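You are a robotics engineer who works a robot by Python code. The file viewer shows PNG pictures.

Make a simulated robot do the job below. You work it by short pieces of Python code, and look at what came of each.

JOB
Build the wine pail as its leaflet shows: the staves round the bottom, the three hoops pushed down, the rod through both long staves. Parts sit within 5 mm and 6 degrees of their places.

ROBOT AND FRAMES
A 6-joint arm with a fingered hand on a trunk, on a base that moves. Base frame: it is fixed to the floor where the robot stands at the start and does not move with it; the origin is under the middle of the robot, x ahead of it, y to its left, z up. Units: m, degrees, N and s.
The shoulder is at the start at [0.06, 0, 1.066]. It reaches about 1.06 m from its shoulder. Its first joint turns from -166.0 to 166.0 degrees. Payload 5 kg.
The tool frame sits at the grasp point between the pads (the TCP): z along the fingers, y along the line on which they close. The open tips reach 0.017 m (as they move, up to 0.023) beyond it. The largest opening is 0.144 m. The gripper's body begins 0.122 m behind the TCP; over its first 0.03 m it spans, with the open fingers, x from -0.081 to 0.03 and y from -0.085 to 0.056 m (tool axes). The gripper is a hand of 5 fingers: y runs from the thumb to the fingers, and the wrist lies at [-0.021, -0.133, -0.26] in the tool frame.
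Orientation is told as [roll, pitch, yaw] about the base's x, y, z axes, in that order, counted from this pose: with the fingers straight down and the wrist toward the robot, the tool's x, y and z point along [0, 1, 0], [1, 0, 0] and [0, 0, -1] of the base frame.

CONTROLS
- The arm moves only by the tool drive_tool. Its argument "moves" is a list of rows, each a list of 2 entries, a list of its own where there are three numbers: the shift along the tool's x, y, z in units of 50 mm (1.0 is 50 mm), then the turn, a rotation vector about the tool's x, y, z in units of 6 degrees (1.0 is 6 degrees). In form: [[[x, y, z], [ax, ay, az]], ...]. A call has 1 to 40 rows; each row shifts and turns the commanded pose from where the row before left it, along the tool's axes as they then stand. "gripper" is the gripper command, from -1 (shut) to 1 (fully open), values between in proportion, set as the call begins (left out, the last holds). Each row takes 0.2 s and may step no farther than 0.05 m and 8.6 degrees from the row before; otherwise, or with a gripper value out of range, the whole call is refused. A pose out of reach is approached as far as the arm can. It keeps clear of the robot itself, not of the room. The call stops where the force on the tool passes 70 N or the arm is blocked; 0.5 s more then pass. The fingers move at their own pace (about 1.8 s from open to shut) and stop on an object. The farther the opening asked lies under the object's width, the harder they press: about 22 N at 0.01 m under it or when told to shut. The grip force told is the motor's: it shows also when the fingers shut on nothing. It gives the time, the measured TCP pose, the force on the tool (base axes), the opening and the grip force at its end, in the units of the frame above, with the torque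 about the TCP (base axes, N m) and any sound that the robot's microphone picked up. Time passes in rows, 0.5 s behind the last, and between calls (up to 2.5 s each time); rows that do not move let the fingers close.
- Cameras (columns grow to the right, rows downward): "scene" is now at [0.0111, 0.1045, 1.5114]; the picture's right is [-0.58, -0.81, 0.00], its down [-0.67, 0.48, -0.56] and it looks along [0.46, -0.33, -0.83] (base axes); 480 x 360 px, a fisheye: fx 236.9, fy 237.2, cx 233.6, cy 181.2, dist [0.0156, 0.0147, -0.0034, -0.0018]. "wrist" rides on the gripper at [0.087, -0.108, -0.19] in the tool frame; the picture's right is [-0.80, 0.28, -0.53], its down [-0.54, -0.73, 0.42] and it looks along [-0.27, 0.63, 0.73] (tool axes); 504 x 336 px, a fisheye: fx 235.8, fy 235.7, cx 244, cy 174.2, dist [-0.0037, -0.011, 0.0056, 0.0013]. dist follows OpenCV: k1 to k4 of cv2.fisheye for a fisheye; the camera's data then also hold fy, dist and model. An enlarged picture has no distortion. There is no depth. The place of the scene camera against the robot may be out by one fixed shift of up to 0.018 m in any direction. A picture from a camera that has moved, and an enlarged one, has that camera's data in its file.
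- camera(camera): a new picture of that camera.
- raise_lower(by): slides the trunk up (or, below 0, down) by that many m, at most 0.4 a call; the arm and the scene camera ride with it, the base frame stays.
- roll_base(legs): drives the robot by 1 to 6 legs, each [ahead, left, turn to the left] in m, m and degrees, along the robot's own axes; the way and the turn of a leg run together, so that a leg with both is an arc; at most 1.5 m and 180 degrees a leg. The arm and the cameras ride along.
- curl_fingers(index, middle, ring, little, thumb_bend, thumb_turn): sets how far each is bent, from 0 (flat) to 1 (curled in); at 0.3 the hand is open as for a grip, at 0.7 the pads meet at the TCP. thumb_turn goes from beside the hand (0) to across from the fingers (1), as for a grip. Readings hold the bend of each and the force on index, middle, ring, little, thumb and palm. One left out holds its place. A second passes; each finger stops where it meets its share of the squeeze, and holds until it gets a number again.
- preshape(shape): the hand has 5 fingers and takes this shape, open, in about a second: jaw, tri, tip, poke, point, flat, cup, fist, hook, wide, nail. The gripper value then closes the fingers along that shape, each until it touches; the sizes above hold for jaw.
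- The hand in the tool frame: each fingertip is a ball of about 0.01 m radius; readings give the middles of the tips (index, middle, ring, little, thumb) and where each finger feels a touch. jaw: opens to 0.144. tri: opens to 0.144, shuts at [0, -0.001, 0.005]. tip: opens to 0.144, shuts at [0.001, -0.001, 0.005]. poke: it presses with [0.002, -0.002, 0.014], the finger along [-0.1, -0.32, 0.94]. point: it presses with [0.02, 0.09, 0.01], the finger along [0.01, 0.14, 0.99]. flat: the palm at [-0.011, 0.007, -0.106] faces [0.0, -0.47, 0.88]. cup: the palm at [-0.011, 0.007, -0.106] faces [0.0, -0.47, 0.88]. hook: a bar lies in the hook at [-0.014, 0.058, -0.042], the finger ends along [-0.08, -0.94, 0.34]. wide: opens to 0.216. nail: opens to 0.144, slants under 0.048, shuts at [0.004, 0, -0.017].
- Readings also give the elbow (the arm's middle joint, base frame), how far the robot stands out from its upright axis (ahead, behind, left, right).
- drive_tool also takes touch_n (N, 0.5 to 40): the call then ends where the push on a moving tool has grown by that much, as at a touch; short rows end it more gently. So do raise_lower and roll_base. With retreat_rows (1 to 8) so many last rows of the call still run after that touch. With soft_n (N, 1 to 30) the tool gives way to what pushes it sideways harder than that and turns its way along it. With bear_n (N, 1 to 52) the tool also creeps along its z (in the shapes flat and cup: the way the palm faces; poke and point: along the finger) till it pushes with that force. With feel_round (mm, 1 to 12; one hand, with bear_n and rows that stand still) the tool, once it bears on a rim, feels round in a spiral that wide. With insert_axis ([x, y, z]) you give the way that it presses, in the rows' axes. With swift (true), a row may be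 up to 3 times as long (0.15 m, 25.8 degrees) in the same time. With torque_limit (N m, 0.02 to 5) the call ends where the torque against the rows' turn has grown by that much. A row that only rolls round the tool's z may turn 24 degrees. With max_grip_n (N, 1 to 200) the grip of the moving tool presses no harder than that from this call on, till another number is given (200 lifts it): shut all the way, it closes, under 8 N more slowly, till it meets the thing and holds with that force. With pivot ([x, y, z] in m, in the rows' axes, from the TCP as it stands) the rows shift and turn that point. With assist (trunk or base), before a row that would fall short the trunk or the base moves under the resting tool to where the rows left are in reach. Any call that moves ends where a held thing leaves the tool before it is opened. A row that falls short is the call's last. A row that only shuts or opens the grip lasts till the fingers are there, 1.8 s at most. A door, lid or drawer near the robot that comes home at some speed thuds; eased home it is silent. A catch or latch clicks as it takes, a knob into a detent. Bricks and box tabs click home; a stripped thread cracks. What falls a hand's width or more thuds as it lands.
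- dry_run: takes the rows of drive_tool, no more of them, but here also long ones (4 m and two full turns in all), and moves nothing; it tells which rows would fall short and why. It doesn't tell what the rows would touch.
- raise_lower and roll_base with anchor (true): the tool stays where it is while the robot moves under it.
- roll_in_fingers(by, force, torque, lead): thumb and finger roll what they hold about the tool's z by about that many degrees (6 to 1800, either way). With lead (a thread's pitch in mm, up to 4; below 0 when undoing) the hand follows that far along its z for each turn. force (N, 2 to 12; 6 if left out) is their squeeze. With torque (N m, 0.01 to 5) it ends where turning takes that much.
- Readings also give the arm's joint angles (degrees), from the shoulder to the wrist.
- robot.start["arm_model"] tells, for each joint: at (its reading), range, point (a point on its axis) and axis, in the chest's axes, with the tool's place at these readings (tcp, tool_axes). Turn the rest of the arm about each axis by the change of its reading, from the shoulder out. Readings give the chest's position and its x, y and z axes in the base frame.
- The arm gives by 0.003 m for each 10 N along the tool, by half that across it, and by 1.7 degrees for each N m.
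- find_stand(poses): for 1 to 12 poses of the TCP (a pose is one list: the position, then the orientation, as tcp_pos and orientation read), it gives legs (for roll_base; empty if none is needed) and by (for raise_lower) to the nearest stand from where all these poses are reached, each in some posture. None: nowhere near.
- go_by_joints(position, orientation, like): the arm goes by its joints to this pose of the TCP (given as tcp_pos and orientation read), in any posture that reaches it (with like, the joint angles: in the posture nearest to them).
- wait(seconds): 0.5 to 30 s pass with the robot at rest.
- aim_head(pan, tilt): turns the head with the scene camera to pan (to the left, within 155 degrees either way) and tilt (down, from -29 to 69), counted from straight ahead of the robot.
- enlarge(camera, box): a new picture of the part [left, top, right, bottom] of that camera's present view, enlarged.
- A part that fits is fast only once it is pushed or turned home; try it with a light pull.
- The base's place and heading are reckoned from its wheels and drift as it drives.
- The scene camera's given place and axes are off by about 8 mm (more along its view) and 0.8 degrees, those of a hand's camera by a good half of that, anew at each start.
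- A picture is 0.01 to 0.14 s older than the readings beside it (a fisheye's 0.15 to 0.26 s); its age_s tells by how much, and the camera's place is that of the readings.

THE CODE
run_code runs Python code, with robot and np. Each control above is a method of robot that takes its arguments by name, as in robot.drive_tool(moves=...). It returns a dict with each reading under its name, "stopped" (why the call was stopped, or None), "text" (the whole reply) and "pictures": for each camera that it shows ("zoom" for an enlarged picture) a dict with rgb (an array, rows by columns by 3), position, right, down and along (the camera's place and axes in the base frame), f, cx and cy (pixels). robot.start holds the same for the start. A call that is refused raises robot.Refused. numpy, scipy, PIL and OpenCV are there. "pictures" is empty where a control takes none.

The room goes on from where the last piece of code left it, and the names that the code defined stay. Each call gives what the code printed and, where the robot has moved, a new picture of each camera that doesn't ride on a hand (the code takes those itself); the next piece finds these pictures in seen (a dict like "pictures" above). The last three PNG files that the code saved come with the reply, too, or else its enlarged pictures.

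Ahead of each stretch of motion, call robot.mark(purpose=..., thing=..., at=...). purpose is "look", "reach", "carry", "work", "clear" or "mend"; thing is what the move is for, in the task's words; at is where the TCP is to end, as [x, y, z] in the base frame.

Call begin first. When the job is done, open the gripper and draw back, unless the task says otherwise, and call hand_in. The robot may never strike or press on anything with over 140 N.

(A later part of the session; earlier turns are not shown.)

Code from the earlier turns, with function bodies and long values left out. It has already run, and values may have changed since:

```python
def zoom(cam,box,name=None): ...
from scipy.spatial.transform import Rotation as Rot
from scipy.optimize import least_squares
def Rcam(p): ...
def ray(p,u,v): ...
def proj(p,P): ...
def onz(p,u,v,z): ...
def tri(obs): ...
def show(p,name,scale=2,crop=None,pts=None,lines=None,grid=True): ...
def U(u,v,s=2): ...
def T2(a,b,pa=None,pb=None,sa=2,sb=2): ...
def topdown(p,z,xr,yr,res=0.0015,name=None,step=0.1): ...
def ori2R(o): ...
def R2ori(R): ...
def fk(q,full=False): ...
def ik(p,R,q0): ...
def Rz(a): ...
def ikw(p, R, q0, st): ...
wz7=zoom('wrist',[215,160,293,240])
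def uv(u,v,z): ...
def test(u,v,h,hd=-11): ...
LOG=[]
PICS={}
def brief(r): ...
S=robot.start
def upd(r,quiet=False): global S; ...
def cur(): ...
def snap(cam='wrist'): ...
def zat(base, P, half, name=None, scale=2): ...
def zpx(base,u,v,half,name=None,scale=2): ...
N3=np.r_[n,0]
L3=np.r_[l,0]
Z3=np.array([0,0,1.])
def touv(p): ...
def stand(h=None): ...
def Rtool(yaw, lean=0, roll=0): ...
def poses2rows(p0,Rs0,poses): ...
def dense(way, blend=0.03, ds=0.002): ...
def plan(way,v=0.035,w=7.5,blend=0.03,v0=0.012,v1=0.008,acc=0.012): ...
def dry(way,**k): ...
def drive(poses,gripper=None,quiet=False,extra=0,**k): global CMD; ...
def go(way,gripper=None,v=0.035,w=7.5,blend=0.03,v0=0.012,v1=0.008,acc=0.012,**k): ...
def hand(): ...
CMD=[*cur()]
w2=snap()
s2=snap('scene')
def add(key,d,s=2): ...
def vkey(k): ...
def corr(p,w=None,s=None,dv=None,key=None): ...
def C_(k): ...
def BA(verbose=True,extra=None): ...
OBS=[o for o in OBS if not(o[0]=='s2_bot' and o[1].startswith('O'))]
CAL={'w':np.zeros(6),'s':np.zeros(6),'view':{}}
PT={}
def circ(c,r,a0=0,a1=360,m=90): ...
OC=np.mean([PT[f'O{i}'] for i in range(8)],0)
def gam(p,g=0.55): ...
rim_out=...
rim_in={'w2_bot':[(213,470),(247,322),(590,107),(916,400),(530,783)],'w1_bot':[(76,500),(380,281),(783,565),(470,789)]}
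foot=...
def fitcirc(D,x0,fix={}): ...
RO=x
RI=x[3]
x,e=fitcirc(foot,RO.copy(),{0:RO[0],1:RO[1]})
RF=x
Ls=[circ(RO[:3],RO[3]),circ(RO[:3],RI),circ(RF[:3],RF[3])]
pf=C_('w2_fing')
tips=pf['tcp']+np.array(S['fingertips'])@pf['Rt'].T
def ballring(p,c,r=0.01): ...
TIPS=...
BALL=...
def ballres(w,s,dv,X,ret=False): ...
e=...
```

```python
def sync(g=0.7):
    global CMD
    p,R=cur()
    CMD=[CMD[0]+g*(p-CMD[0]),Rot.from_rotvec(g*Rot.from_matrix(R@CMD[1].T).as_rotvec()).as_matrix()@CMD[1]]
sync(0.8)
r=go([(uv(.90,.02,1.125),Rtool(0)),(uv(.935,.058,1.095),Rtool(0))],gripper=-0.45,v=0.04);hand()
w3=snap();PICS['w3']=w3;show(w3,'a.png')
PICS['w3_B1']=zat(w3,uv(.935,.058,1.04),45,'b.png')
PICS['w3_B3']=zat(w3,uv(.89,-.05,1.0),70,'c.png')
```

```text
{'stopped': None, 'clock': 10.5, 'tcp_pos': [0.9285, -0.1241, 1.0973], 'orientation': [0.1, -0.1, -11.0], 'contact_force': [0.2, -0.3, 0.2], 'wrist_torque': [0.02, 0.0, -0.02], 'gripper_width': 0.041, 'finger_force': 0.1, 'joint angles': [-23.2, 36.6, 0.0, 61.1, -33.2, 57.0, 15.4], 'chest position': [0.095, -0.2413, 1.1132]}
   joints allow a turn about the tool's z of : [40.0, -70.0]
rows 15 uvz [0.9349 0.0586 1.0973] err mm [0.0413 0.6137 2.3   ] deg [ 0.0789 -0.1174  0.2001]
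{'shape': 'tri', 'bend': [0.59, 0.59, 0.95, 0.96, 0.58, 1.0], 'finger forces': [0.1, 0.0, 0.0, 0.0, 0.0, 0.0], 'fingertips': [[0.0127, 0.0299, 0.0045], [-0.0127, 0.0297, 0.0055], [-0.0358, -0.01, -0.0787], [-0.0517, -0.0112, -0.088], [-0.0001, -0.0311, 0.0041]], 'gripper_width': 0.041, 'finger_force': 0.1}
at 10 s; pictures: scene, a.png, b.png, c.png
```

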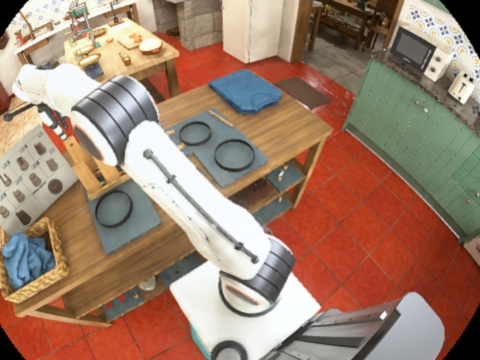

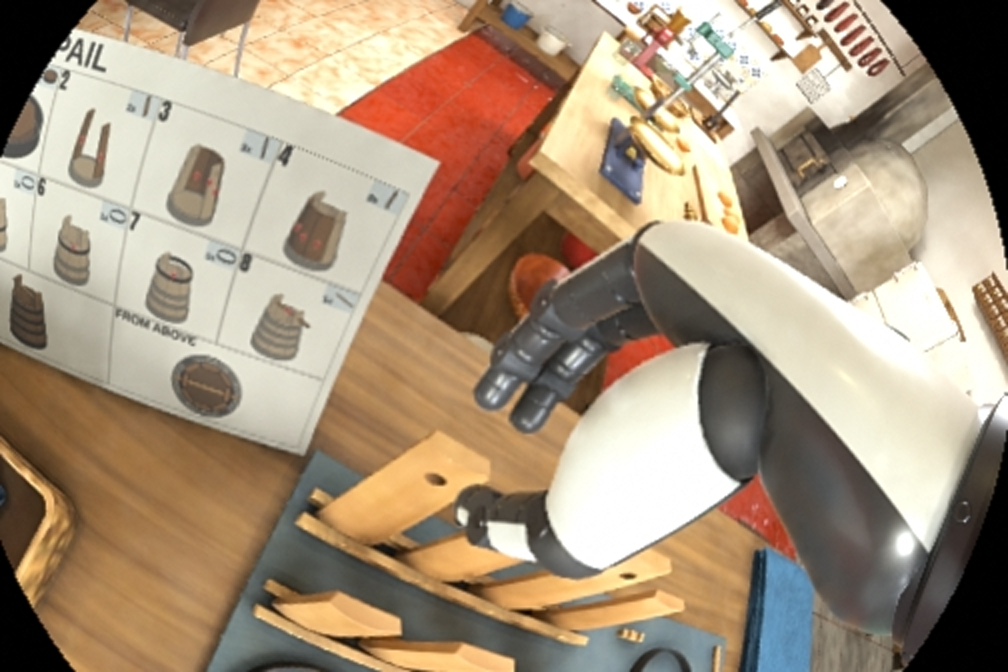

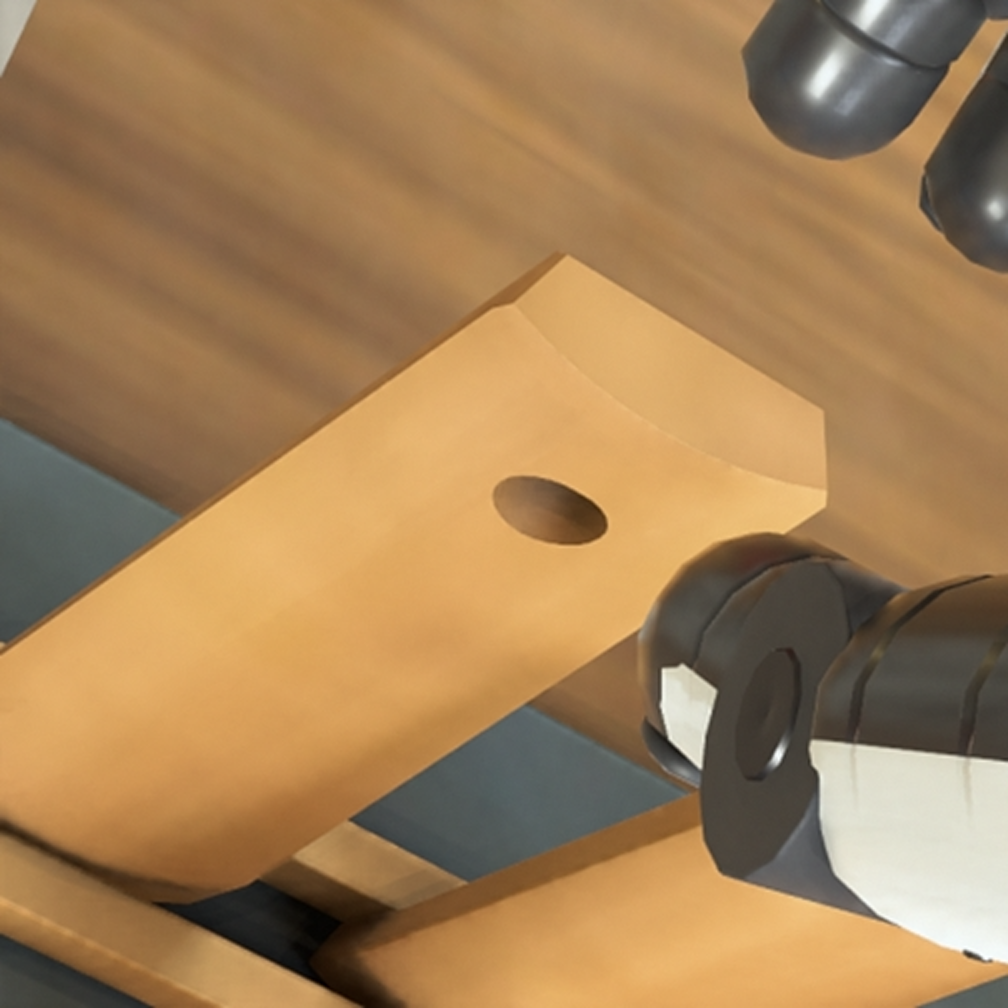

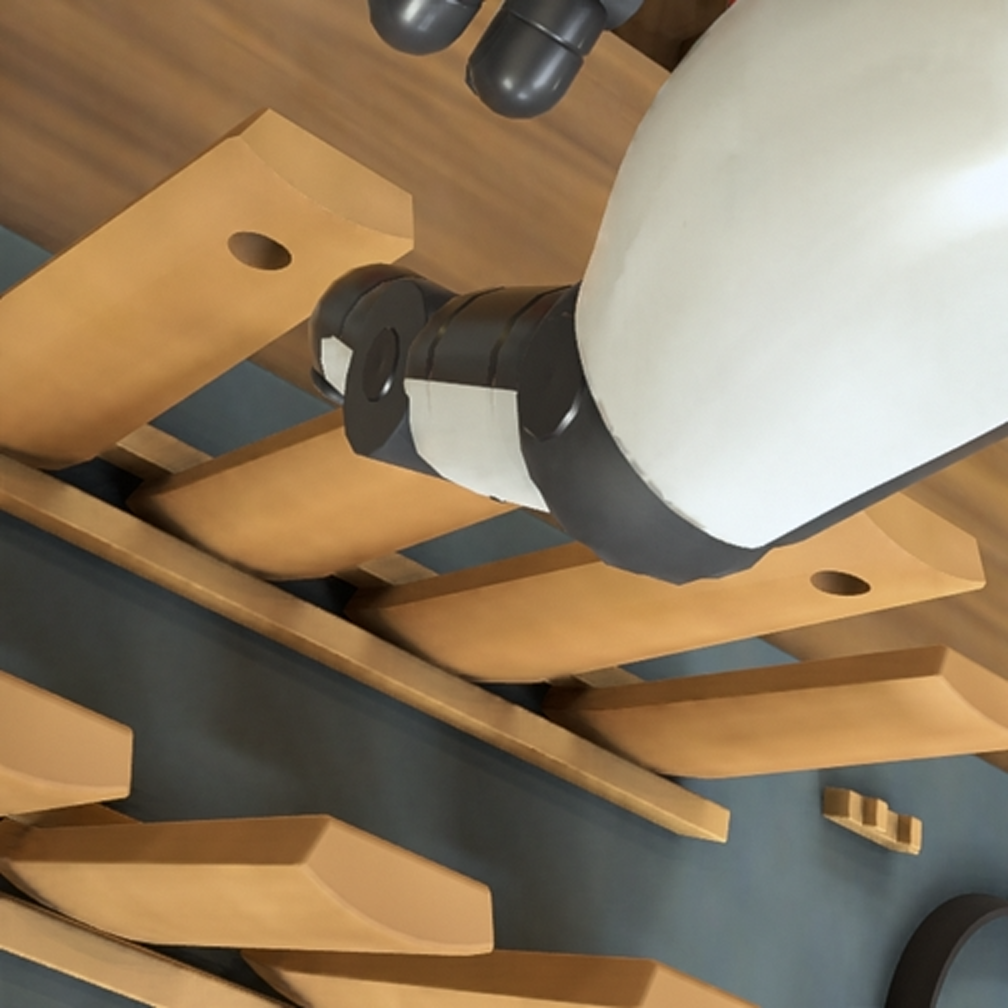

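```python
PICS['w3_foot']=zpx(w3,175,280,52,'a.png')
PICS['w3_leaf1']=zpx(w3,105,185,32,'b.png')
PICS['w3_leaf2']=zpx(w3,40,140,45,'c.png')
PICS['w3_leaf3']=zpx(w3,145,140,45)
PICS['w3_B4']=zpx(w3,320,295,40)
s3=snap('scene');PICS['s3']=s3
PICS['s3_right']=zpx(s3,222,140,45)
add('w3_B1',dict(B1l=(567,254),B1r=(823,410),B1R=(826,491),B1L=(514,303),h1=(550,510)))
add('w2_B1',dict(B1L=(684,356),B1l=(718,360),B1r=(839,455),B1R=(831,466),h1=(739,500),F1L=(409,598),F1l=(449,599),F1r=(603,707),F1R=(590,715),F2L=(722,818),F2l=(757,815),F2r=(885,911),F2R=(879,925)))
add('s2_rack',dict(B1L=(99,375),B1l=(104,358),B1r=(184,332),h1=(182,400),h3=(528,267),B3L=(461,240),B3l=(465,227),B3r=(531,203),B2L=(341,382),B2l=(346,368),B2r=(420,340),B4L=(659,254),B4r=(730,221),F4L=(719,346),F4r=(792,310),F3L=(558,413),F3r=(639,374),F2L=(386,487),F2r=(473,443),F1L=(200,568),F1l=(204,553),F1r=(294,517),N1=(764,663)))
add('w2_B3',dict(B3L=(479,151),B3l=(527,145),B3r=(687,273),B3R=(687,305),h3=(527,344),F3L=(121,578),F3l=(174,564),F3r=(377,711),F3R=(370,738),B4L=(738,631),B4l=(776,621),B4r=(929,737),B4R=(929,767),B2l=(34,50),B2r=(222,194),B2R=(220,217),F4L=(547,877),F4l=(589,861)))
add('w3_B3',dict(F2l=(329,815),F2L=(306,862),F2r=(491,887),F2R=(493,951),F1r=(132,728),F1R=(130,795),h3=(839,583),B3r=(975,539),B3R=(985,586),B4l=(944,646),B4L=(937,677),F3l=(653,959),F3L=(641,1003)))
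add('w2_rack',dict(B2L=(631,462),B2l=(649,460),B2r=(715,507),B2R=(714,516),F4l=(846,743),F4r=(907,792),B4R=(964,711)))
BA(extra=ballres)
```

```text
w [ 4.87  1.08  6.74 -0.24 -0.45  0.18] sd [ nan 0.5   nan 0.08 0.05 0.08]
s [-9.59 -5.82  2.8   0.37 -0.18 -0.38] sd [1.66 2.58 2.04 0.18 0.19 0.14]
s0 [ 2.77 -0.65 -0.46  0.09 -0.   -0.06]
s1 [ 0.   -0.09 -0.09 -0.05  0.   -0.07]
s2 [-0.05  0.09  0.27 -0.03  0.01  0.08]
w0 [ 1.25  2.77  1.15 -0.05 -0.04 -0.1 ]
w1 [ 0.3  -0.05  0.08  0.03 -0.02 -0.06]
w2 [ 0.11 -0.16  0.11  0.01 -0.    0.02]
w3 [0. 0. 0. 0. 0. 0.]
s0_rack rms 0.50 []
s1_rack rms 0.45 []
s2_bot rms 0.72 []
s2_rack rms 0.90 [('F1L', array([ 2.1, -1.6]))]
w0_bot rms 0.52 []
w0_rack rms 0.63 []
w1_bot rms 0.55 []
w1_rack rms 0.68 []
w2_B1 rms 0.98 [('B1L', array([2.1, 0.5])), ('B1l', array([ 2.1, -0. ])), ('F2R', array([ 0.2, -2. ]))]
w2_B3 rms 1.36 [('h3', array([-1.8, -0.6])), ('F3L', array([ 1.9, -1. ])), ('F3R', array([-1.1, -2. ])), ('B4L', array([ 3.9, -2.7])), ('F4L', array([ 2.5, -2.5]))]
w2_bot rms 0.55 []
w2_rack rms 0.41 []
w3_B1 rms 7.60 [('B1l', array([-5.6,  3. ])), ('B1r', array([-6.1,  1.4])), ('B1L', array([-10.1,   3.9])), ('h1', array([-0.7, 19.4]))]
w3_B3 rms 5.66 [('F2L', array([-2.9, 17.2])), ('F2r', array([-3.8,  1.6])), ('F2R', array([0.7, 1.8])), ('F1r', array([-3.5,  0.9])), ('F1R', array([-0.2,  5.6])), ('h3', array([ 2.2, 10.4])), ('B3r', array([-2.1,  0.5])), ('F3L', array([-0.9, 18.3]))]
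B1L [0.9408 0.0818 1.0485] [1.1 0.9 1.1]
B1R [0.9412 0.0372 1.05  ] [0.7 0.6 0.9]
B1l [0.9497 0.0778 1.0493] [1.  0.8 1.1]
B1r [0.9501 0.0411 1.0484] [0.8 0.7 1. ]
B2L [ 0.9294 -0.0039  1.0017] [3.1 0.9 2.4]
B2R [ 0.533  -0.2089  1.3111] [1.1 nan 1.1]
B2l [ 0.9382 -0.0089  1.003 ] [2.5 0.8 1.9]
B2r [ 0.9449 -0.0467  0.9984] [3.2 0.8 2.5]
B3L [ 0.9386 -0.0926  1.048 ] [3.4 0.6 2.3]
B3R [ 0.9395 -0.1385  1.0491] [0.8 0.6 0.9]
B3l [ 0.9488 -0.0975  1.0483] [3.4 0.6 2.3]
B3r [ 0.9485 -0.1337  1.049 ] [0.8 0.7 0.9]
B4L [ 0.9316 -0.1788  1.0011] [0.9 0.9 1.1]
B4R [ 0.533  -0.2089  1.3111] [0.3 nan nan]
B4l [ 0.9413 -0.1832  0.9999] [0.8 0.7 1. ]
B4r [ 0.9433 -0.2243  0.9976] [9.  2.3 7.1]
F1L [0.8352 0.0815 1.0038] [1.1 0.7 1. ]
F1R [0.8376 0.0347 1.004 ] [1.  0.5 0.9]
F1l [0.8467 0.0811 1.0011] [1.6 0.9 1.4]
F1r [0.8483 0.0392 0.9998] [0.7 0.6 0.9]
F2L [ 0.8348 -0.005   1.0037] [1.  0.5 0.9]
F2R [ 0.838  -0.0518  1.0035] [0.7 0.5 0.8]
F2l [ 0.8482 -0.0074  1.0009] [0.7 0.6 0.9]
F2r [ 0.8474 -0.0486  0.9998] [0.7 0.6 0.9]
F3L [ 0.8341 -0.0917  1.0036] [0.9 0.5 0.8]
F3R [ 0.8352 -0.1389  1.005 ] [1.3 0.5 1.1]
F3l [ 0.8476 -0.0946  1.0005] [0.7 0.6 0.8]
F3r [ 0.848  -0.1359  0.9983] [2.9 0.5 2.8]
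F4L [ 0.8357 -0.1783  1.0025] [1.2 0.6 1.1]
F4R [ 0.834  -0.2251  1.0057] [2.1 0.7 1.7]
F4l [ 0.533  -0.2089  1.3111] [nan nan nan]
F4r [ 0.8408 -0.223   1.0035] [6.  1.9 5.5]
N1 [ 0.7687 -0.1159  0.835 ] [1.1 0.6 1.2]
N2 [ 0.7703 -0.3645  0.8313] [2.2 0.9 2.5]
O0 [ 0.6771 -0.1797  0.8531] [0.9 0.5 1. ]
O1 [ 0.7164 -0.2191  0.8529] [1.  0.5 1.1]
O2 [ 0.7164 -0.2741  0.8523] [1.  0.6 1.1]
O3 [ 0.6767 -0.3132  0.8529] [1.  0.6 1.2]
O4 [ 0.6216 -0.3127  0.852 ] [0.8 0.6 1.2]
O5 [ 0.5824 -0.2733  0.8533] [0.8 0.5 1.1]
O6 [ 0.5826 -0.2181  0.8524] [0.8 0.5 1.1]
O7 [ 0.6214 -0.1796  0.8529] [0.8 0.5 1.1]
h1 [0.9287 0.0578 1.0271] [1.2 0.6 0.9]
h3 [ 0.9275 -0.1159  1.0269] [1.2 0.6 1. ]
at 10 s; pictures: a.png, b.png, c.png
```

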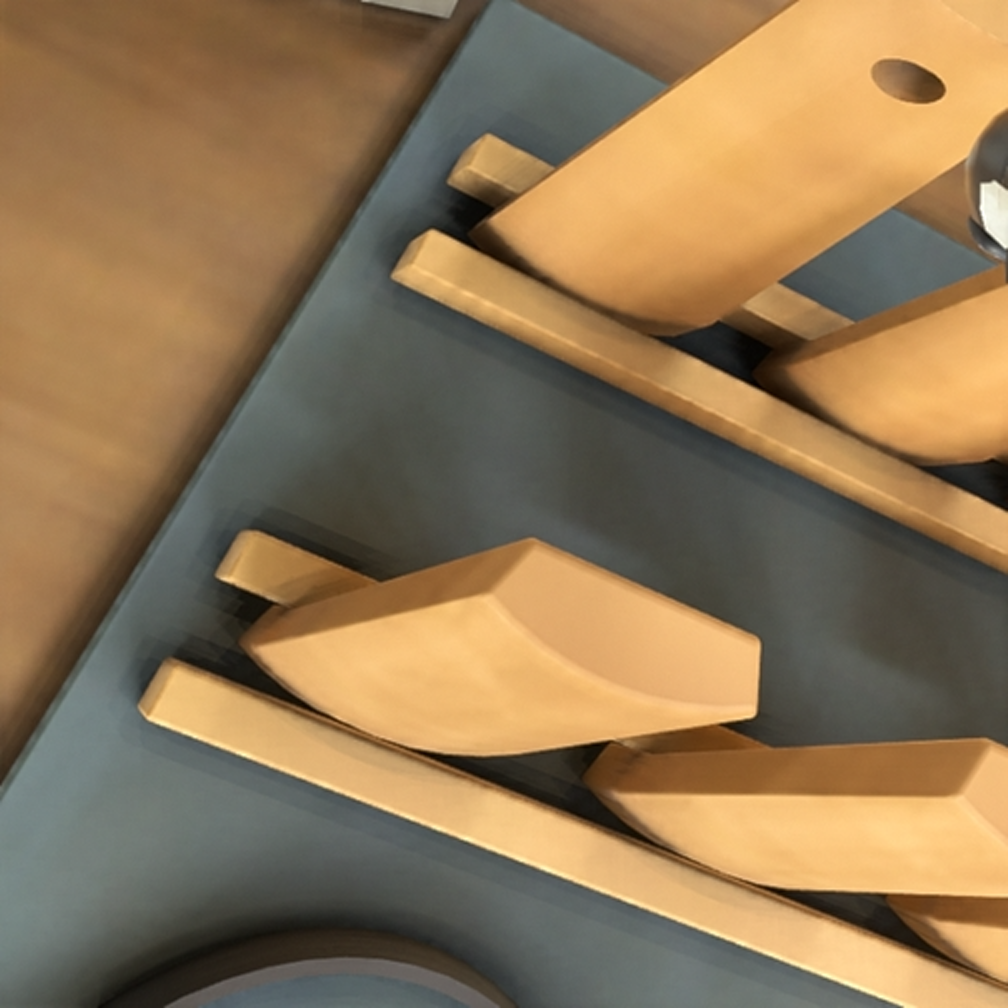

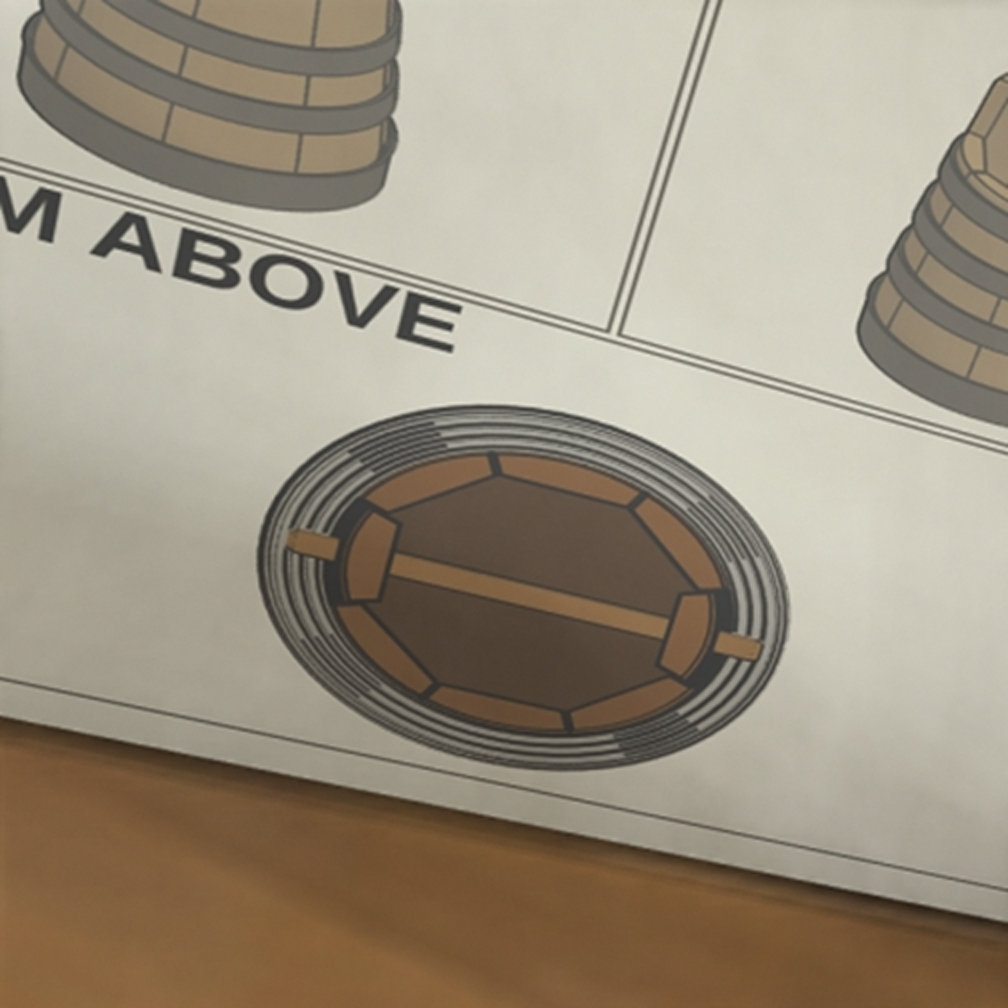

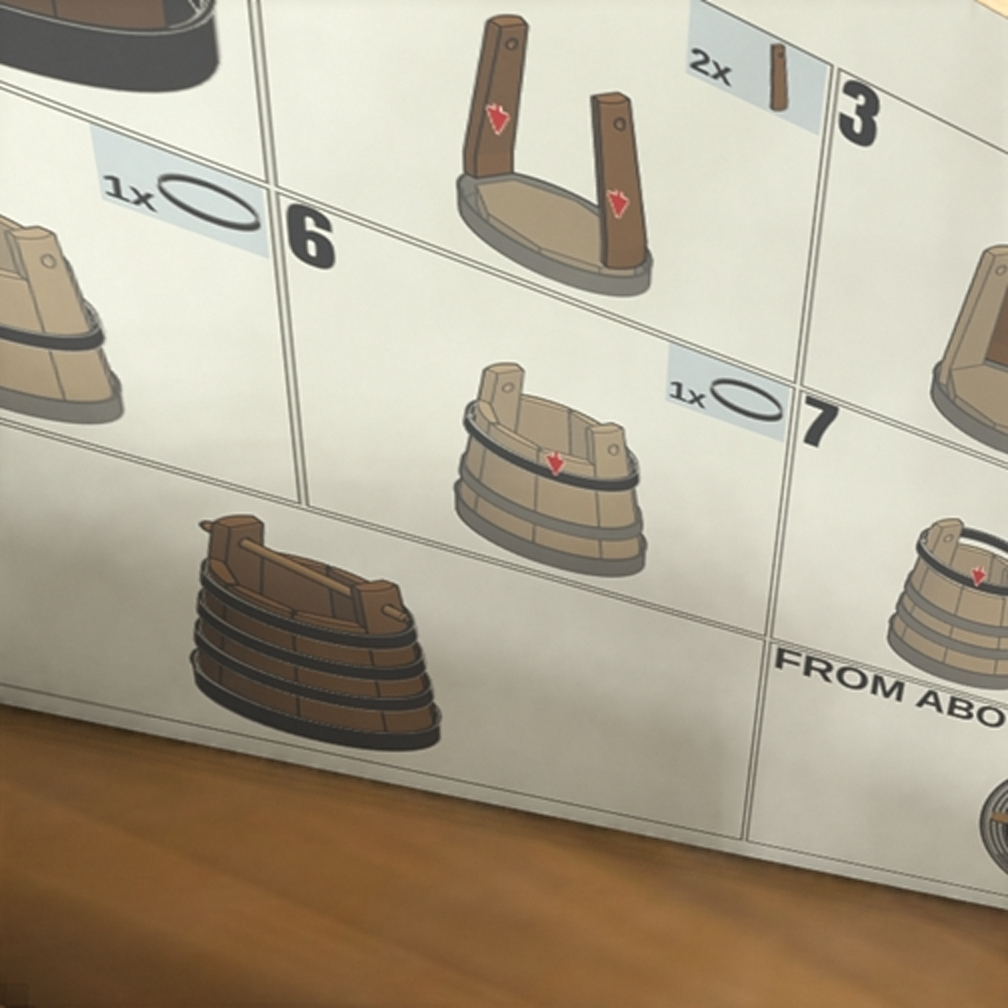

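```python
add('w3_foot',dict(F1l=(531,539),F1L=(490,592),F1r=(759,638),F1R=(757,716),h1=(908,81)))
ALLOBS=OBS
def BA2(**k):
    global OBS
    full=OBS;vs={}
    for o in full:vs.setdefault(o[1],set()).add(vkey(o[0]))
    OBS=[o for o in full if len(vs[o[1]])>1]
    for m in list(PT):
        if len(vs.get(m,[]))<2:PT.pop(m)
    try:BA(extra=ballres,**k)
    finally:OBS=full
BA2()
for b,e in zip(BALL,ballres(CAL['w'],CAL['s'],CAL['view'],None,True)):print(b[:2],(e*1000).round(1))
```

```text
w [ 6.02  0.98  6.15 -0.38 -0.31  0.25] sd [0.89 1.13 1.62 0.13 0.18 0.11]
s [-9.95 -3.45  2.76  0.41 -0.13 -0.1 ] sd [2.16 2.67 2.62 0.22 0.18 0.14]
s0 [ 1.34  1.92 -0.16  0.05 -0.03 -0.02]
s1 [-0.12 -0.01 -0.02 -0.02  0.02 -0.04]
s2 [ 0.08 -0.01  0.08 -0.03  0.02  0.04]
w0 [ 1.9   4.03  0.88 -0.02 -0.04 -0.11]
w1 [ 0.09 -0.21  0.1   0.06 -0.01 -0.08]
w2 [ 0.92  0.14  0.29 -0.04 -0.03 -0.01]
w3 [-0.22  0.01  0.   -0.03  0.01  0.02]
s0_rack rms 0.41 []
s1_rack rms 0.41 []
s2_bot rms 0.80 []
s2_rack rms 0.73 [('B4L', array([-0.2,  2. ])), ('F4L', array([-0.2,  2.5])), ('F3L', array([0.5, 2.1]))]
w0_bot rms 0.55 []
w0_rack rms 0.64 [('F1L', array([-1.8, -0.6]))]
w1_bot rms 0.55 []
w1_rack rms 0.95 [('F2R', array([-1.9,  0.8]))]
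w2_B1 rms 0.99 [('B1L', array([ 2.4, -0.4])), ('F1R', array([-1.5,  2.3]))]
w2_B3 rms 0.82 [('F3L', array([ 3.2, -1.4])), ('B4L', array([ 2. , -0.7]))]
w2_bot rms 0.56 []
w2_rack rms 0.71 []
w3_B1 rms 0.27 []
w3_B3 rms 0.97 [('F2L', array([-1.9,  0.4])), ('F3L', array([-3.5,  1.1]))]
w3_foot rms 0.54 []
B1L [0.9418 0.0807 1.0498] [1.2 1.1 1.6]
B1R [0.9413 0.0368 1.0501] [1.2 1.1 1.5]
B1l [0.9504 0.0772 1.05  ] [1.2 1.1 1.6]
B1r [0.9504 0.04   1.0493] [1.2 1.1 1.5]
B2L [ 0.9298 -0.0051  1.0031] [3.2 1.2 2.7]
B2l [ 0.938  -0.0103  1.0049] [2.6 1.2 2.2]
B2r [ 0.9449 -0.0481  0.9996] [3.1 1.2 2.5]
B3L [ 0.9366 -0.0939  1.0502] [3.5 1.  2.6]
B3R [ 0.9388 -0.1389  1.0503] [1.2 1.  1.5]
B3l [ 0.9458 -0.099   1.0516] [3.5 1.  2.5]
B3r [ 0.948  -0.1348  1.0502] [1.2 1.  1.5]
B4L [ 0.9306 -0.1792  1.0018] [1.3 1.1 1.6]
B4l [ 0.9404 -0.1836  1.0013] [1.3 1.1 1.5]
B4r [ 0.9397 -0.2246  1.0018] [10.4  2.8  8.2]
F1L [0.8399 0.0835 1.002 ] [1.2 1.1 1.6]
F1R [0.8386 0.0352 1.0035] [1.2 1.1 1.6]
F1l [0.8483 0.0808 1.0015] [1.2 1.1 1.6]
F1r [0.8483 0.0387 1.001 ] [1.2 1.1 1.6]
F2L [ 0.839  -0.0042  1.0024] [1.2 1.1 1.5]
F2R [ 0.8378 -0.0522  1.0034] [1.2 1.1 1.5]
F2l [ 0.8479 -0.0076  1.0017] [1.2 1.1 1.6]
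F2r [ 0.8473 -0.0492  1.0012] [1.2 1.1 1.5]
F3L [ 0.8381 -0.0911  1.0017] [1.2 1.1 1.5]
F3R [ 0.8369 -0.1393  1.0044] [1.5 1.  1.7]
F3l [ 0.847  -0.0947  1.0017] [1.2 1.  1.5]
F3r [ 0.8475 -0.1364  1.0004] [3.3 1.  3.2]
F4L [ 0.8366 -0.1782  1.0019] [1.5 1.  1.6]
F4R [ 0.8364 -0.2253  1.0046] [2.3 1.1 2.1]
F4r [ 0.8416 -0.2235  1.0038] [5.9 2.1 5.6]
N1 [ 0.7713 -0.1153  0.8327] [1.6 1.3 1.8]
N2 [ 0.7714 -0.3653  0.8299] [2.4 1.5 2.8]
O0 [ 0.6785 -0.1794  0.8518] [1.4 1.3 1.7]
O1 [ 0.7179 -0.2192  0.8515] [1.4 1.3 1.7]
O2 [ 0.7177 -0.2744  0.8509] [1.5 1.3 1.7]
O3 [ 0.6777 -0.3135  0.8515] [1.4 1.3 1.8]
O4 [ 0.6224 -0.3128  0.8507] [1.4 1.3 1.8]
O5 [ 0.5831 -0.273   0.8519] [1.4 1.3 1.8]
O6 [ 0.5835 -0.2176  0.851 ] [1.3 1.3 1.8]
O7 [ 0.6227 -0.1791  0.8515] [1.4 1.3 1.8]
h1 [0.9331 0.059  1.0257] [1.2 1.1 1.6]
h3 [ 0.9314 -0.1161  1.0256] [1.2 1.  1.5]
('w2_tips', 0) [-0.3  0.1  0.6  0.9  0.8  0.7]
('w2_tips', 1) [0.3 0.8 1.1 1.2 0.9 0.8]
('w2_th', 4) [1.  0.7 0.7 0.8 1.1 0.9]
('w1_rod', 0) [-0.3 -0.7 -1.  -1.4  0.5]
('w1_rod', 1) [-0.4 -1.  -1.2 -0.5]
('w1_rod', 2) [-0.3 -0.7 -0.8 -0.8]
('s2_tips', 0) [-0.6  0.1  0.6  0.3]
('s2_tips', 1) [-0.1  1.4  1.2]
at 10 s; pictures: none, as the robot has not moved
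```

```python
OC=np.mean([PT[f'O{i}'] for i in range(8)],0);print('OC',touv(OC),np.mean([np.linalg.norm(PT[f'O{i}']-OC) for i in range(8)]))
x,e=fitcirc(rim_out,np.r_[OC,0.087]);RO=x;print('rim',touv(x[:3]),x[3])
x,e=fitcirc(rim_in,RO.copy(),{0:RO[0],1:RO[1],2:RO[2]});RI=x[3];print('rin',RI)
x,e=fitcirc(foot,RO.copy(),{0:RO[0],1:RO[1]});print('foot',x[2:])
def radial_hit(k,a,P):
    o,d=ray(C_(k),*U(*a));r=(P-OC)*[1,1,0];r/=np.linalg.norm(r);nn=np.cross(r,Z3)
    X=o+d*((OC-o)@nn)/(d@nn);return (X-OC)@r,X[2]
print('O6 foot',radial_hit('w1_bot',(190,667),PT['O6']),'O4',radial_hit('w1_bot',(620,752),PT['O4']),'O7',radial_hit('s2_bot',(367,650),PT['O7']))
print('O5',tri([(C_('w1_bot'),*U(399,781)),(C_('w2_bot'),*U(545,731))]),touv(PT['O5']))
X=tri([(C_('w1_bot'),*U(190,667)),(C_('w2_bot'),*U(326,637))])[0];print('O6',np.linalg.norm((X-OC)[:2]),X[2])
print('table',touv(tri([(C_('w1_bot'),*U(324,108)),(C_('s2_rack'),*U(770,678))])[0]))
# stave frame: origin top inner middle; x left (tool x), y inward, z down
DIM=dict(k=0.047,te=0.009,dw=0.0034,wl=0.0186,ws=0.0209,Ll=0.219,Ls=0.171)
def spt(long,s,side,outer,D=DIM):
    w=(D['wl'] if long else D['ws'])+D['k']*s
    return np.array([side*(w+(D['dw'] if outer else 0)),-D['te'] if outer else 0,s])
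def linedist(p,a,A,B):
    o,d=ray(p,*U(*a));nn=np.cross(d,B-A);return (A-o)@nn/np.linalg.norm(nn)
ED={'B1':[('w3_B1',-1,1,[(250,884),(450,753),(640,628)]),('w3_foot',-1,1,[(718,323),(830,243),(950,155)]),('w3_foot',1,1,[(480,230)]),
          ('w2_B1',1,1,[(613,885),(645,630)]),('w2_B1',-1,0,[(817,640),(790,835)]),('s2_rack',1,1,[(160,452),(228,537)]),('w1_rack',-1,0,[(521,250),(522,100)]),('w1_rack',1,1,[(416,350),(417,100)])],
    'F1':[('w3_foot',1,1,[(245,645),(370,619)]),('w3_foot',1,0,[(400,575),(290,606)]),('w2_rack',1,1,[(321,640),(322,520)]),('w2_rack',-1,1,[(433,705),(434,580)]),('w2_rack',-1,0,[(438,700),(440,580)]),('s2_rack',1,1,[(368,755),(285,663)]),('w1_rack',1,1,[(270,395),(250,220)]),('w1_rack',-1,1,[(389,478),(370,305)])]}
POSE={}
for nm,long in (('B1',True),('F1',False)):
    def f(x):
        D=dict(DIM,k=x[6],te=x[7],dw=x[8],wl=x[9],ws=x[9]);R=Rtool(0)@Rot.from_rotvec(x[3:6]).as_matrix();r=[]
        W=lambda *a:x[:3]+R@spt(long,*a,D=D)
        for k,side,outer,pts in ED[nm]:
            p=C_(k)
            for a in pts:r.append(linedist(p,a,W(0,side,outer),W(0.2,side,outer)))
        for c,side,outer in (('L',1,1),('R',-1,1),('l',1,0),('r',-1,0)):
            e=W(0,side,outer)-PT[nm+c];r+=list(e*[2,2,1])
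        return np.array(r)
    s=least_squares(f,np.r_[PT[nm+'l'],0,0,0,.047,.009,.0034,.02],x_scale=0.01);x=s.x
    print(nm,touv(x[:3]),np.degrees(x[3:6]),x[6:],(s.fun*1000).round(1));POSE[nm]=(x[:3],Rtool(0)@Rot.from_rotvec(x[3:6]).as_matrix())
```

```text
OC [ 0.6504 -0.2461  0.8514] 0.07260028571962995
rim [ 0.6507 -0.246   0.8503] 0.0872265853507429
rin 0.0847874458595935
foot [0.8206 0.0855]
O6 foot (np.float64(0.07342958212897488), np.float64(0.8281700072221005)) O4 (np.float64(0.07296116051344205), np.float64(0.8279309610115566)) O7 (np.float64(0.07265916347888199), np.float64(0.8287540138031512))
O5 (array([ 0.5189, -0.3825,  0.8276]), [0.0008, 0.0008]) [ 0.5831 -0.273   0.8519]
O6 0.07287897803141781 0.8282461402145221
table [ 0.7724 -0.1142  0.8181]
B1 [0.9504 0.0588 1.0492] [ 7.6471 -0.0897  0.3051] [0.0509 0.009  0.0036 0.0186] [-0.1  0.5  0.9  0.2 -0.5 -1.4  0.6  1.2 -0.4  0.9  0.3 -1.1 -1.9 -0.8 -0.   0.1 -0.4 -0.3  0.6  0.6  0.1 -0.3  0.4  0.3  0.4 -0.8 -0.2  0.3 -0. ]
F1 [0.8483 0.0595 1.0014] [ 7.031  -0.2184  0.7213] [0.0492 0.0091 0.0032 0.0211] [-0.7 -0.2 -0.  -0.  -0.3 -0.1  0.3  0.8 -0.3  0.3  1.2  0.4 -0.8 -0.5 -0.6  0.3 -0.4  0.7  0.4  0.8  0.1 -0.8  0.4 -0.6 -0.1 -0.5 -0.4  0.6]
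at 10 s; pictures: none, as the robot has not moved
```

```python
sync()
Rg=Rtool(0,7.3)
pg=POSE['B1'][0]+Rg@[0,-0.0068,0.008]
print(touv(pg))
robot.mark(purpose='reach',thing='long stave',at=list(map(float,pg)))
r=go([(pg-Rg[:,2]*0.022,Rg),(pg,Rg)],v=0.02,blend=0.01,v0=0.008,v1=0.005,acc=0.006)
w4=snap();PICS['w4']=w4
PICS['w4_g']=zat(w4,pg+Rg[:,2]*0.03,60,'a.png')
```

```text
[0.9426 0.0588 1.0422]
{'stopped': None, 'clock': 11.9, 'tcp_pos': [0.9383, -0.1265, 1.0418], 'orientation': [0.0, 7.3, -11.0], 'contact_force': [-0.2, 0.6, -0.9], 'wrist_torque': [-0.03, -0.02, 0.01], 'gripper_width': 0.041, 'finger_force': 0.0, 'joint angles': [-21.7, 45.8, 0.0, 51.5, -30.2, 64.8, 8.3], 'chest position': [0.0953, -0.2413, 1.1131]}
   joints allow a turn about the tool's z of : [30.0, -60.0]
rows 6 uvz [0.945  0.0582 1.0418] err mm [ 2.1973 -1.0469 -0.3567] deg [-0.   0.   0.2]
at 12 s; pictures: scene, a.png
```

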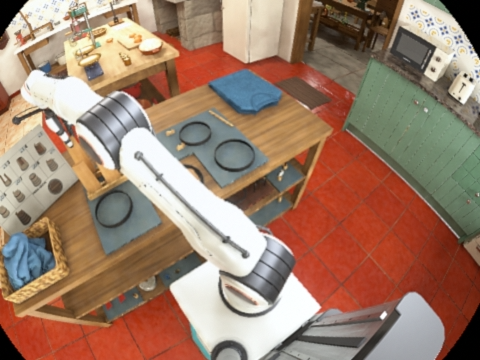

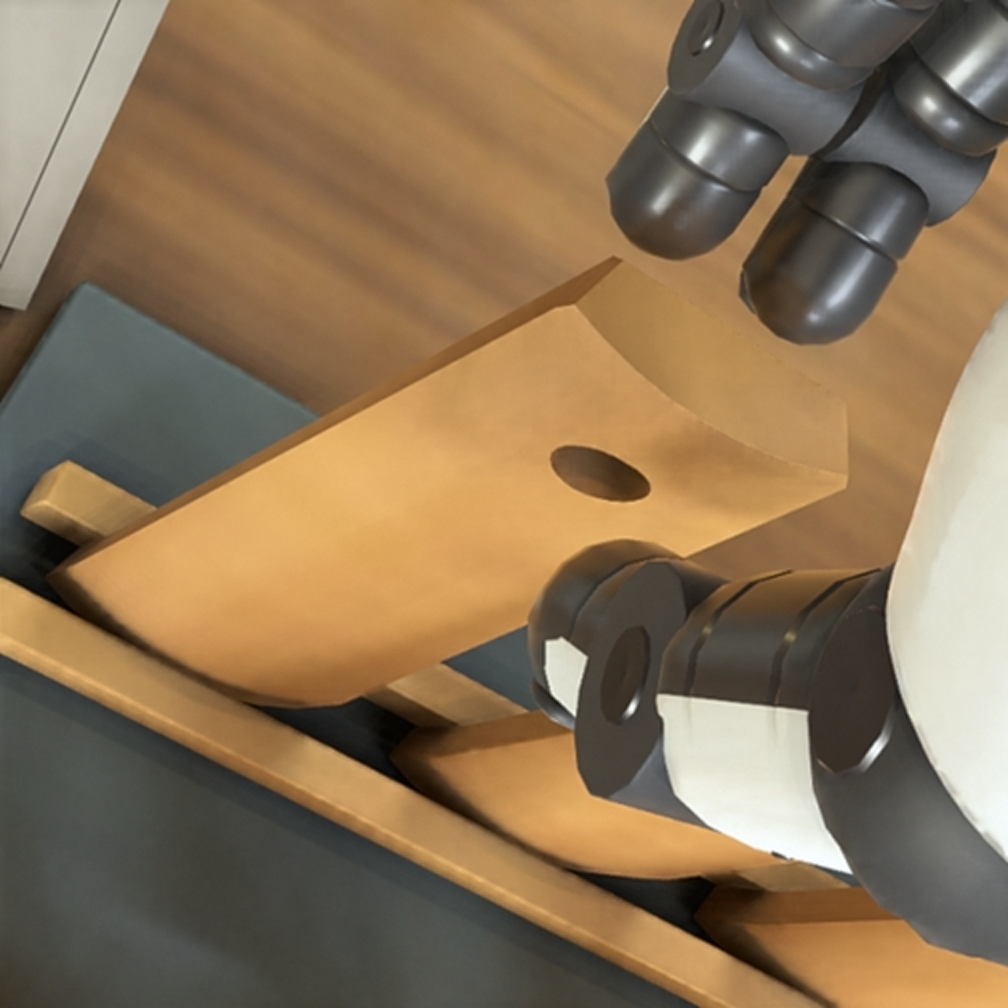

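```python
add('w4_g',dict(B1l=(615,256),B1L=(577,303),B1r=(848,405),B1R=(848,475),h1=(600,473)))
pw=C_('w4_g')
print((proj(pw,[PT[m] for m in('B1l','B1L','B1r','B1R','h1')])+.5)*2-.5)
robot.mark(purpose='reach',thing='long stave',at=list(map(float,pg)))
r=drive([],gripper=-1,extra=2,max_grip_n=14);hand();print(r['text'])
w5=snap();PICS['w5']=w5
PICS['w5_g']=zat(w5,pg+Rg[:,2]*0.03,60,'a.png')
```

```text
[[643.1377 274.6712]
 [593.8351 320.3835]
 [868.6661 418.52  ]
 [870.9961 493.9225]
 [618.5481 491.0466]]
{'stopped': None, 'clock': 13.8, 'tcp_pos': [0.9374, -0.1275, 1.0416], 'orientation': [-0.1, 7.4, -10.9], 'contact_force': [-0.8, 0.2, 0.0], 'wrist_torque': [-0.06, -0.02, 0.06], 'gripper_width': 0.0079, 'finger_force': 14.0, 'joint angles': [-21.8, 45.8, 0.0, 51.4, -30.3, 64.8, 8.3], 'chest position': [0.0952, -0.2413, 1.1132]}
   mean force : [0.08, 0.0, 0.24]
   touch : [[0.0135, 0.0037, 0.0063], [-0.0119, 0.0026, 0.006], None, None, [0.0012, -0.0109, 0.0038]]
   joints allow a turn about the tool's z of : [30.0, -60.0]
rows 2 uvz [0.9443 0.057  1.0416] err mm [ 1.2973 -2.0469 -0.5567] deg [-0.0782  0.1172  0.3128]
{'shape': 'tri', 'bend': [0.69, 0.69, 0.96, 0.98, 0.66, 1.0], 'finger forces': [4.4, 7.2, 0.0, 0.0, 11.4, 0.0], 'fingertips': [[0.0121, 0.0125, 0.0056], [-0.012, 0.0108, 0.0058], [-0.0353, -0.0098, -0.0816], [-0.0522, -0.0102, -0.0913], [0.0004, -0.021, 0.0037]], 'gripper_width': 0.0079, 'finger_force': 14.0}
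clock: 13.8
tcp_pos: [0.9374, -0.1275, 1.0416]
orientation: [-0.1, 7.4, -10.9]
contact_force: [-0.8, 0.2, 0.0]
mean force: [0.08, 0.0, 0.24]
wrist_torque: [-0.06, -0.02, 0.06]
gripper_width: 0.0079
finger_force: 14.0
shape: tri
bend: [0.69, 0.69, 0.96, 0.98, 0.66, 1.0]
finger forces: [4.4, 7.2, 0.0, 0.0, 11.4, 0.0]
fingertips: [[0.0121, 0.0125, 0.0056], [-0.012, 0.0108, 0.0058], [-0.0353, -0.0098, -0.0816], [-0.0522, -0.0102, -0.0913], [0.0004, -0.021, 0.0037]]
touch: [[0.0135, 0.0037, 0.0063], [-0.0119, 0.0026, 0.006], -, -, [0.0012, -0.0109, 0.0038]]
joint angles: [-21.8, 45.8, 0.0, 51.4, -30.3, 64.8, 8.3]
elbow: [0.429, -0.202, 1.3317]
joints allow a turn about the tool's z of: [30.0, -60.0]
trunk travel left (down, up): [-0.525, 0.065]
robot x, y, heading: [0.0937, -0.2425, -11.6]
stands out: [0.88, 0.319, 0.384, 0.319]
chest position: [0.0952, -0.2413, 1.1132]
chest axes: [[0.98, -0.199, -0.0016], [0.199, 0.98, -0.0011], [0.0018, 0.0008, 1.0]]
head pan, tilt: [-35.8, 55.7]
at 14 s; pictures: scene, a.png
```

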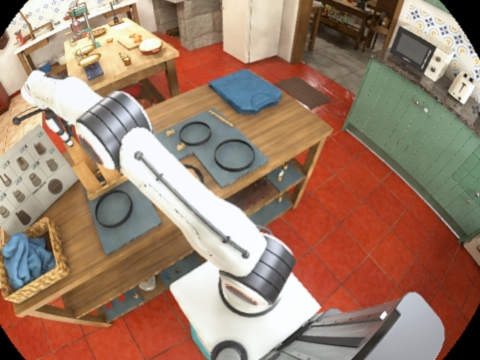

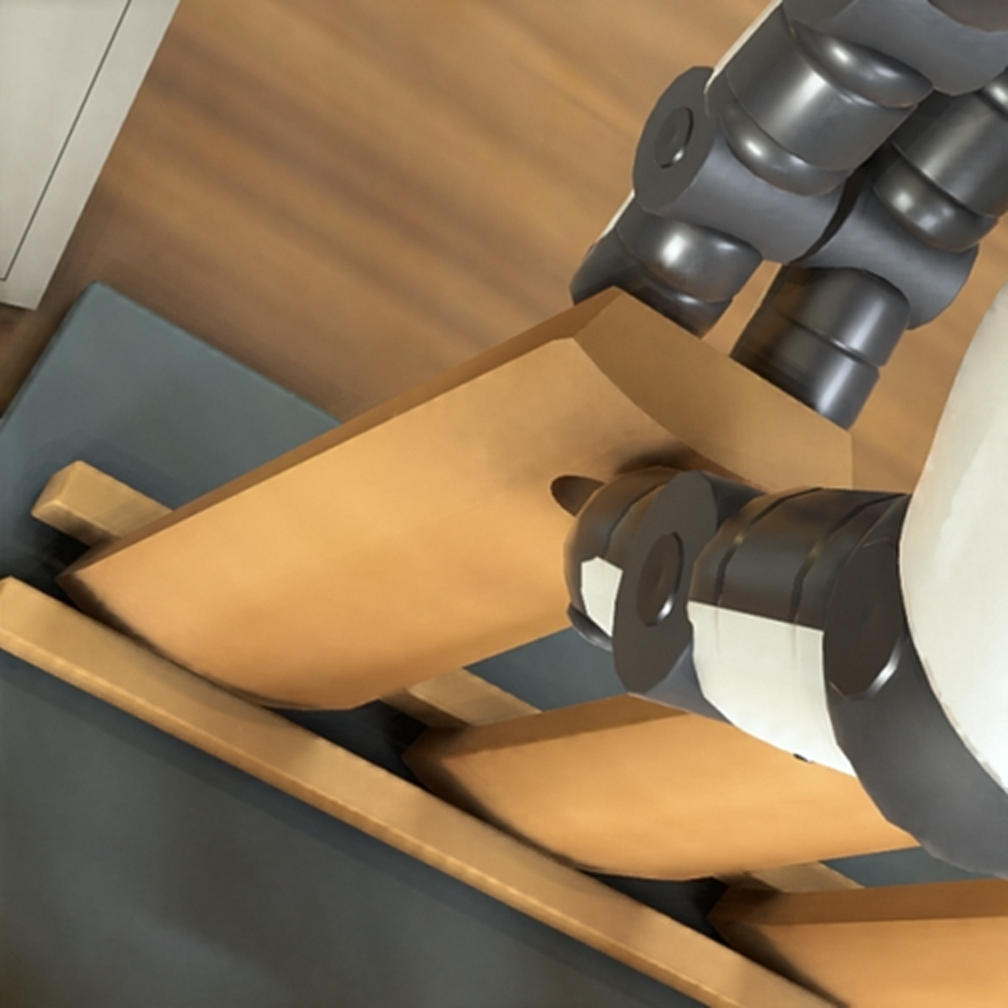

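```python
ALPHA=6.6;APO=0.0671;ZT=OC[2];ZF=0.828
def slot(yaw,long,lean=ALPHA,up=0.0,afoot=None,tang=0.0):
    # pose of the stave frame with its foot's inner edge at afoot from the middle, up above the groove floor
    R=Rtool(yaw,lean);Rh=Rtool(yaw);d=Rh[:,1]
    if afoot is None: afoot=APO+(ZT-ZF)*np.tan(np.radians(ALPHA))
    ft=np.r_[OC[:2],ZF+up]-d*afoot+Rh[:,0]*tang
    return ft-R[:,2]*(DIM['Ll'] if long else DIM['Ls']),R
def tool_for(sp,G):
    R=sp[1]@G[1].T;return sp[0]-R@G[0],R
G=(np.array([0.001,0.003,-0.008]),np.eye(3));DIM['Ll']=0.220
sync(0.5)
hov=tool_for(slot(-90,True,up=0.042),G);print(touv(hov[0]))
p0=CMD[0]
way=[(p0+[0,0,0.04],Rg),(uv(.915,.05,1.20),Rtool(0,7)),(uv(.895,.035,1.255),Rtool(-5,7)),(uv(.78,-.06,1.25),Rtool(-45,7)),(hov[0]+[0,0,0.06],hov[1]),hov]
poses=plan([tuple(CMD)]+way,v=0.035,blend=0.025,v0=0.006,acc=0.008)
print(len(poses),robot.dry_run(moves=poses2rows(*CMD,poses))['text'])
for p,R in poses: print(touv(p),touv(p+R[:,2]*0.212))
```

```text
[ 0.6494 -0.1977  1.0809]
23 every row is in reach
fingertips at the last pose, as now bent (base frame): [[0.608, -0.332, 1.073], [0.584, -0.327, 1.073], [0.564, -0.312, 1.163], [0.547, -0.308, 1.172], [0.602, -0.299, 1.078]]
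[0.9435 0.0579 1.0479] [0.9164 0.0577 0.8376]
[0.9435 0.0579 1.0619] [0.9164 0.0578 0.8516]
[0.9418 0.0574 1.0837] [0.9149 0.0574 0.8735]
[0.936  0.0558 1.1131] [0.9093 0.0558 0.9028]
[0.9278 0.0535 1.147 ] [0.9015 0.0535 0.9366]
[0.9196 0.0512 1.1809] [0.8936 0.0512 0.9705]
[0.9098 0.046  1.214 ] [0.884  0.0466 1.0036]
[0.8972 0.0366 1.2451] [0.8715 0.0386 1.0347]
[0.8757 0.019  1.2542] [0.8504 0.0243 1.0437]
[0.8541 0.0012 1.2532] [0.8297 0.0097 1.0428]
[ 0.8326 -0.0166  1.2523] [ 0.8095 -0.0049  1.0419]
[ 0.8111 -0.0343  1.2514] [ 0.7897 -0.0198  1.0409]
[ 0.7895 -0.0522  1.2503] [ 0.7702 -0.035   1.0399]
[ 0.7679 -0.0727  1.2399] [ 0.7511 -0.0533  1.0295]
[ 0.7471 -0.0947  1.2225] [ 0.7329 -0.0736  1.012 ]
[ 0.7262 -0.1167  1.2051] [ 0.7149 -0.0942  0.9946]
[ 0.7054 -0.1387  1.1877] [ 0.697  -0.1152  0.9771]
[ 0.6845 -0.1607  1.1702] [ 0.6792 -0.1365  0.9597]
[ 0.6637 -0.1827  1.1528] [ 0.6615 -0.1583  0.9423]
[ 0.6503 -0.1968  1.1288] [ 0.6502 -0.1724  0.9182]
[ 0.6494 -0.1977  1.1049] [ 0.6494 -0.1734  0.8943]
[ 0.6494 -0.1977  1.0889] [ 0.6494 -0.1734  0.8783]
[ 0.6494 -0.1977  1.0809] [ 0.6494 -0.1734  0.8703]
at 14 s; pictures: scene
```

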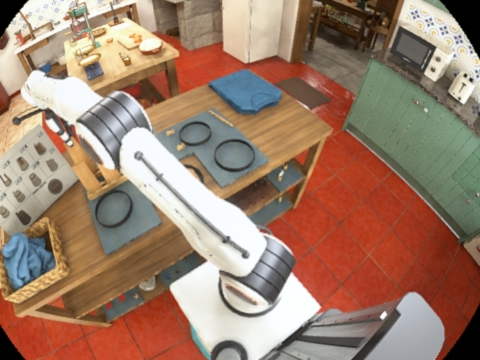

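```python
fin=tool_for(slot(-90,True),G)
robot.mark(purpose='carry',thing='long stave',at=list(map(float,fin[0])))
r=drive(poses);hand()
w6=snap();PICS['w6']=w6;show(w6,'a.png')
PICS['w6_st']=zat(w6,cur()[0]+cur()[1][:,2]*0.07,62,'b.png')
PICS['w6_bot']=zat(w6,OC,52,'c.png')
```

```text
{'stopped': None, 'clock': 19.5, 'tcp_pos': [0.5958, -0.321, 1.0787], 'orientation': [0.0, 6.7, -101.1], 'contact_force': [0.3, 0.5, -1.0], 'wrist_torque': [-0.02, 0.01, -0.02], 'gripper_width': 0.007, 'finger_force': 13.7, 'joint angles': [-16.3, 1.4, 0.0, 110.3, -58.1, 94.6, 86.1], 'chest position': [0.0951, -0.2405, 1.1166]}
   touch : [[0.0126, 0.0038, 0.0062], [-0.0122, 0.0022, 0.006], None, None, [0.0002, -0.0109, 0.0043]]
   joints allow a turn about the tool's z of : [140.0, -70.0]
rows 23 uvz [ 0.6468 -0.1992  1.0787] err mm [-2.8666 -0.8956 -2.2398] deg [ 0.0981 -0.0193  0.1   ]
{'shape': 'tri', 'bend': [0.69, 0.7, 1.0, 1.0, 0.66, 1.0], 'finger forces': [6.0, 8.6, 0.0, 0.0, 14.3, 0.0], 'fingertips': [[0.0127, 0.0124, 0.0054], [-0.0128, 0.0103, 0.0049], [-0.0363, -0.0052, -0.093], [-0.0534, -0.0076, -0.1007], [0.0004, -0.021, 0.0037]], 'gripper_width': 0.007, 'finger_force': 13.7}
at 20 s; pictures: scene, a.png, b.png, c.png
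```

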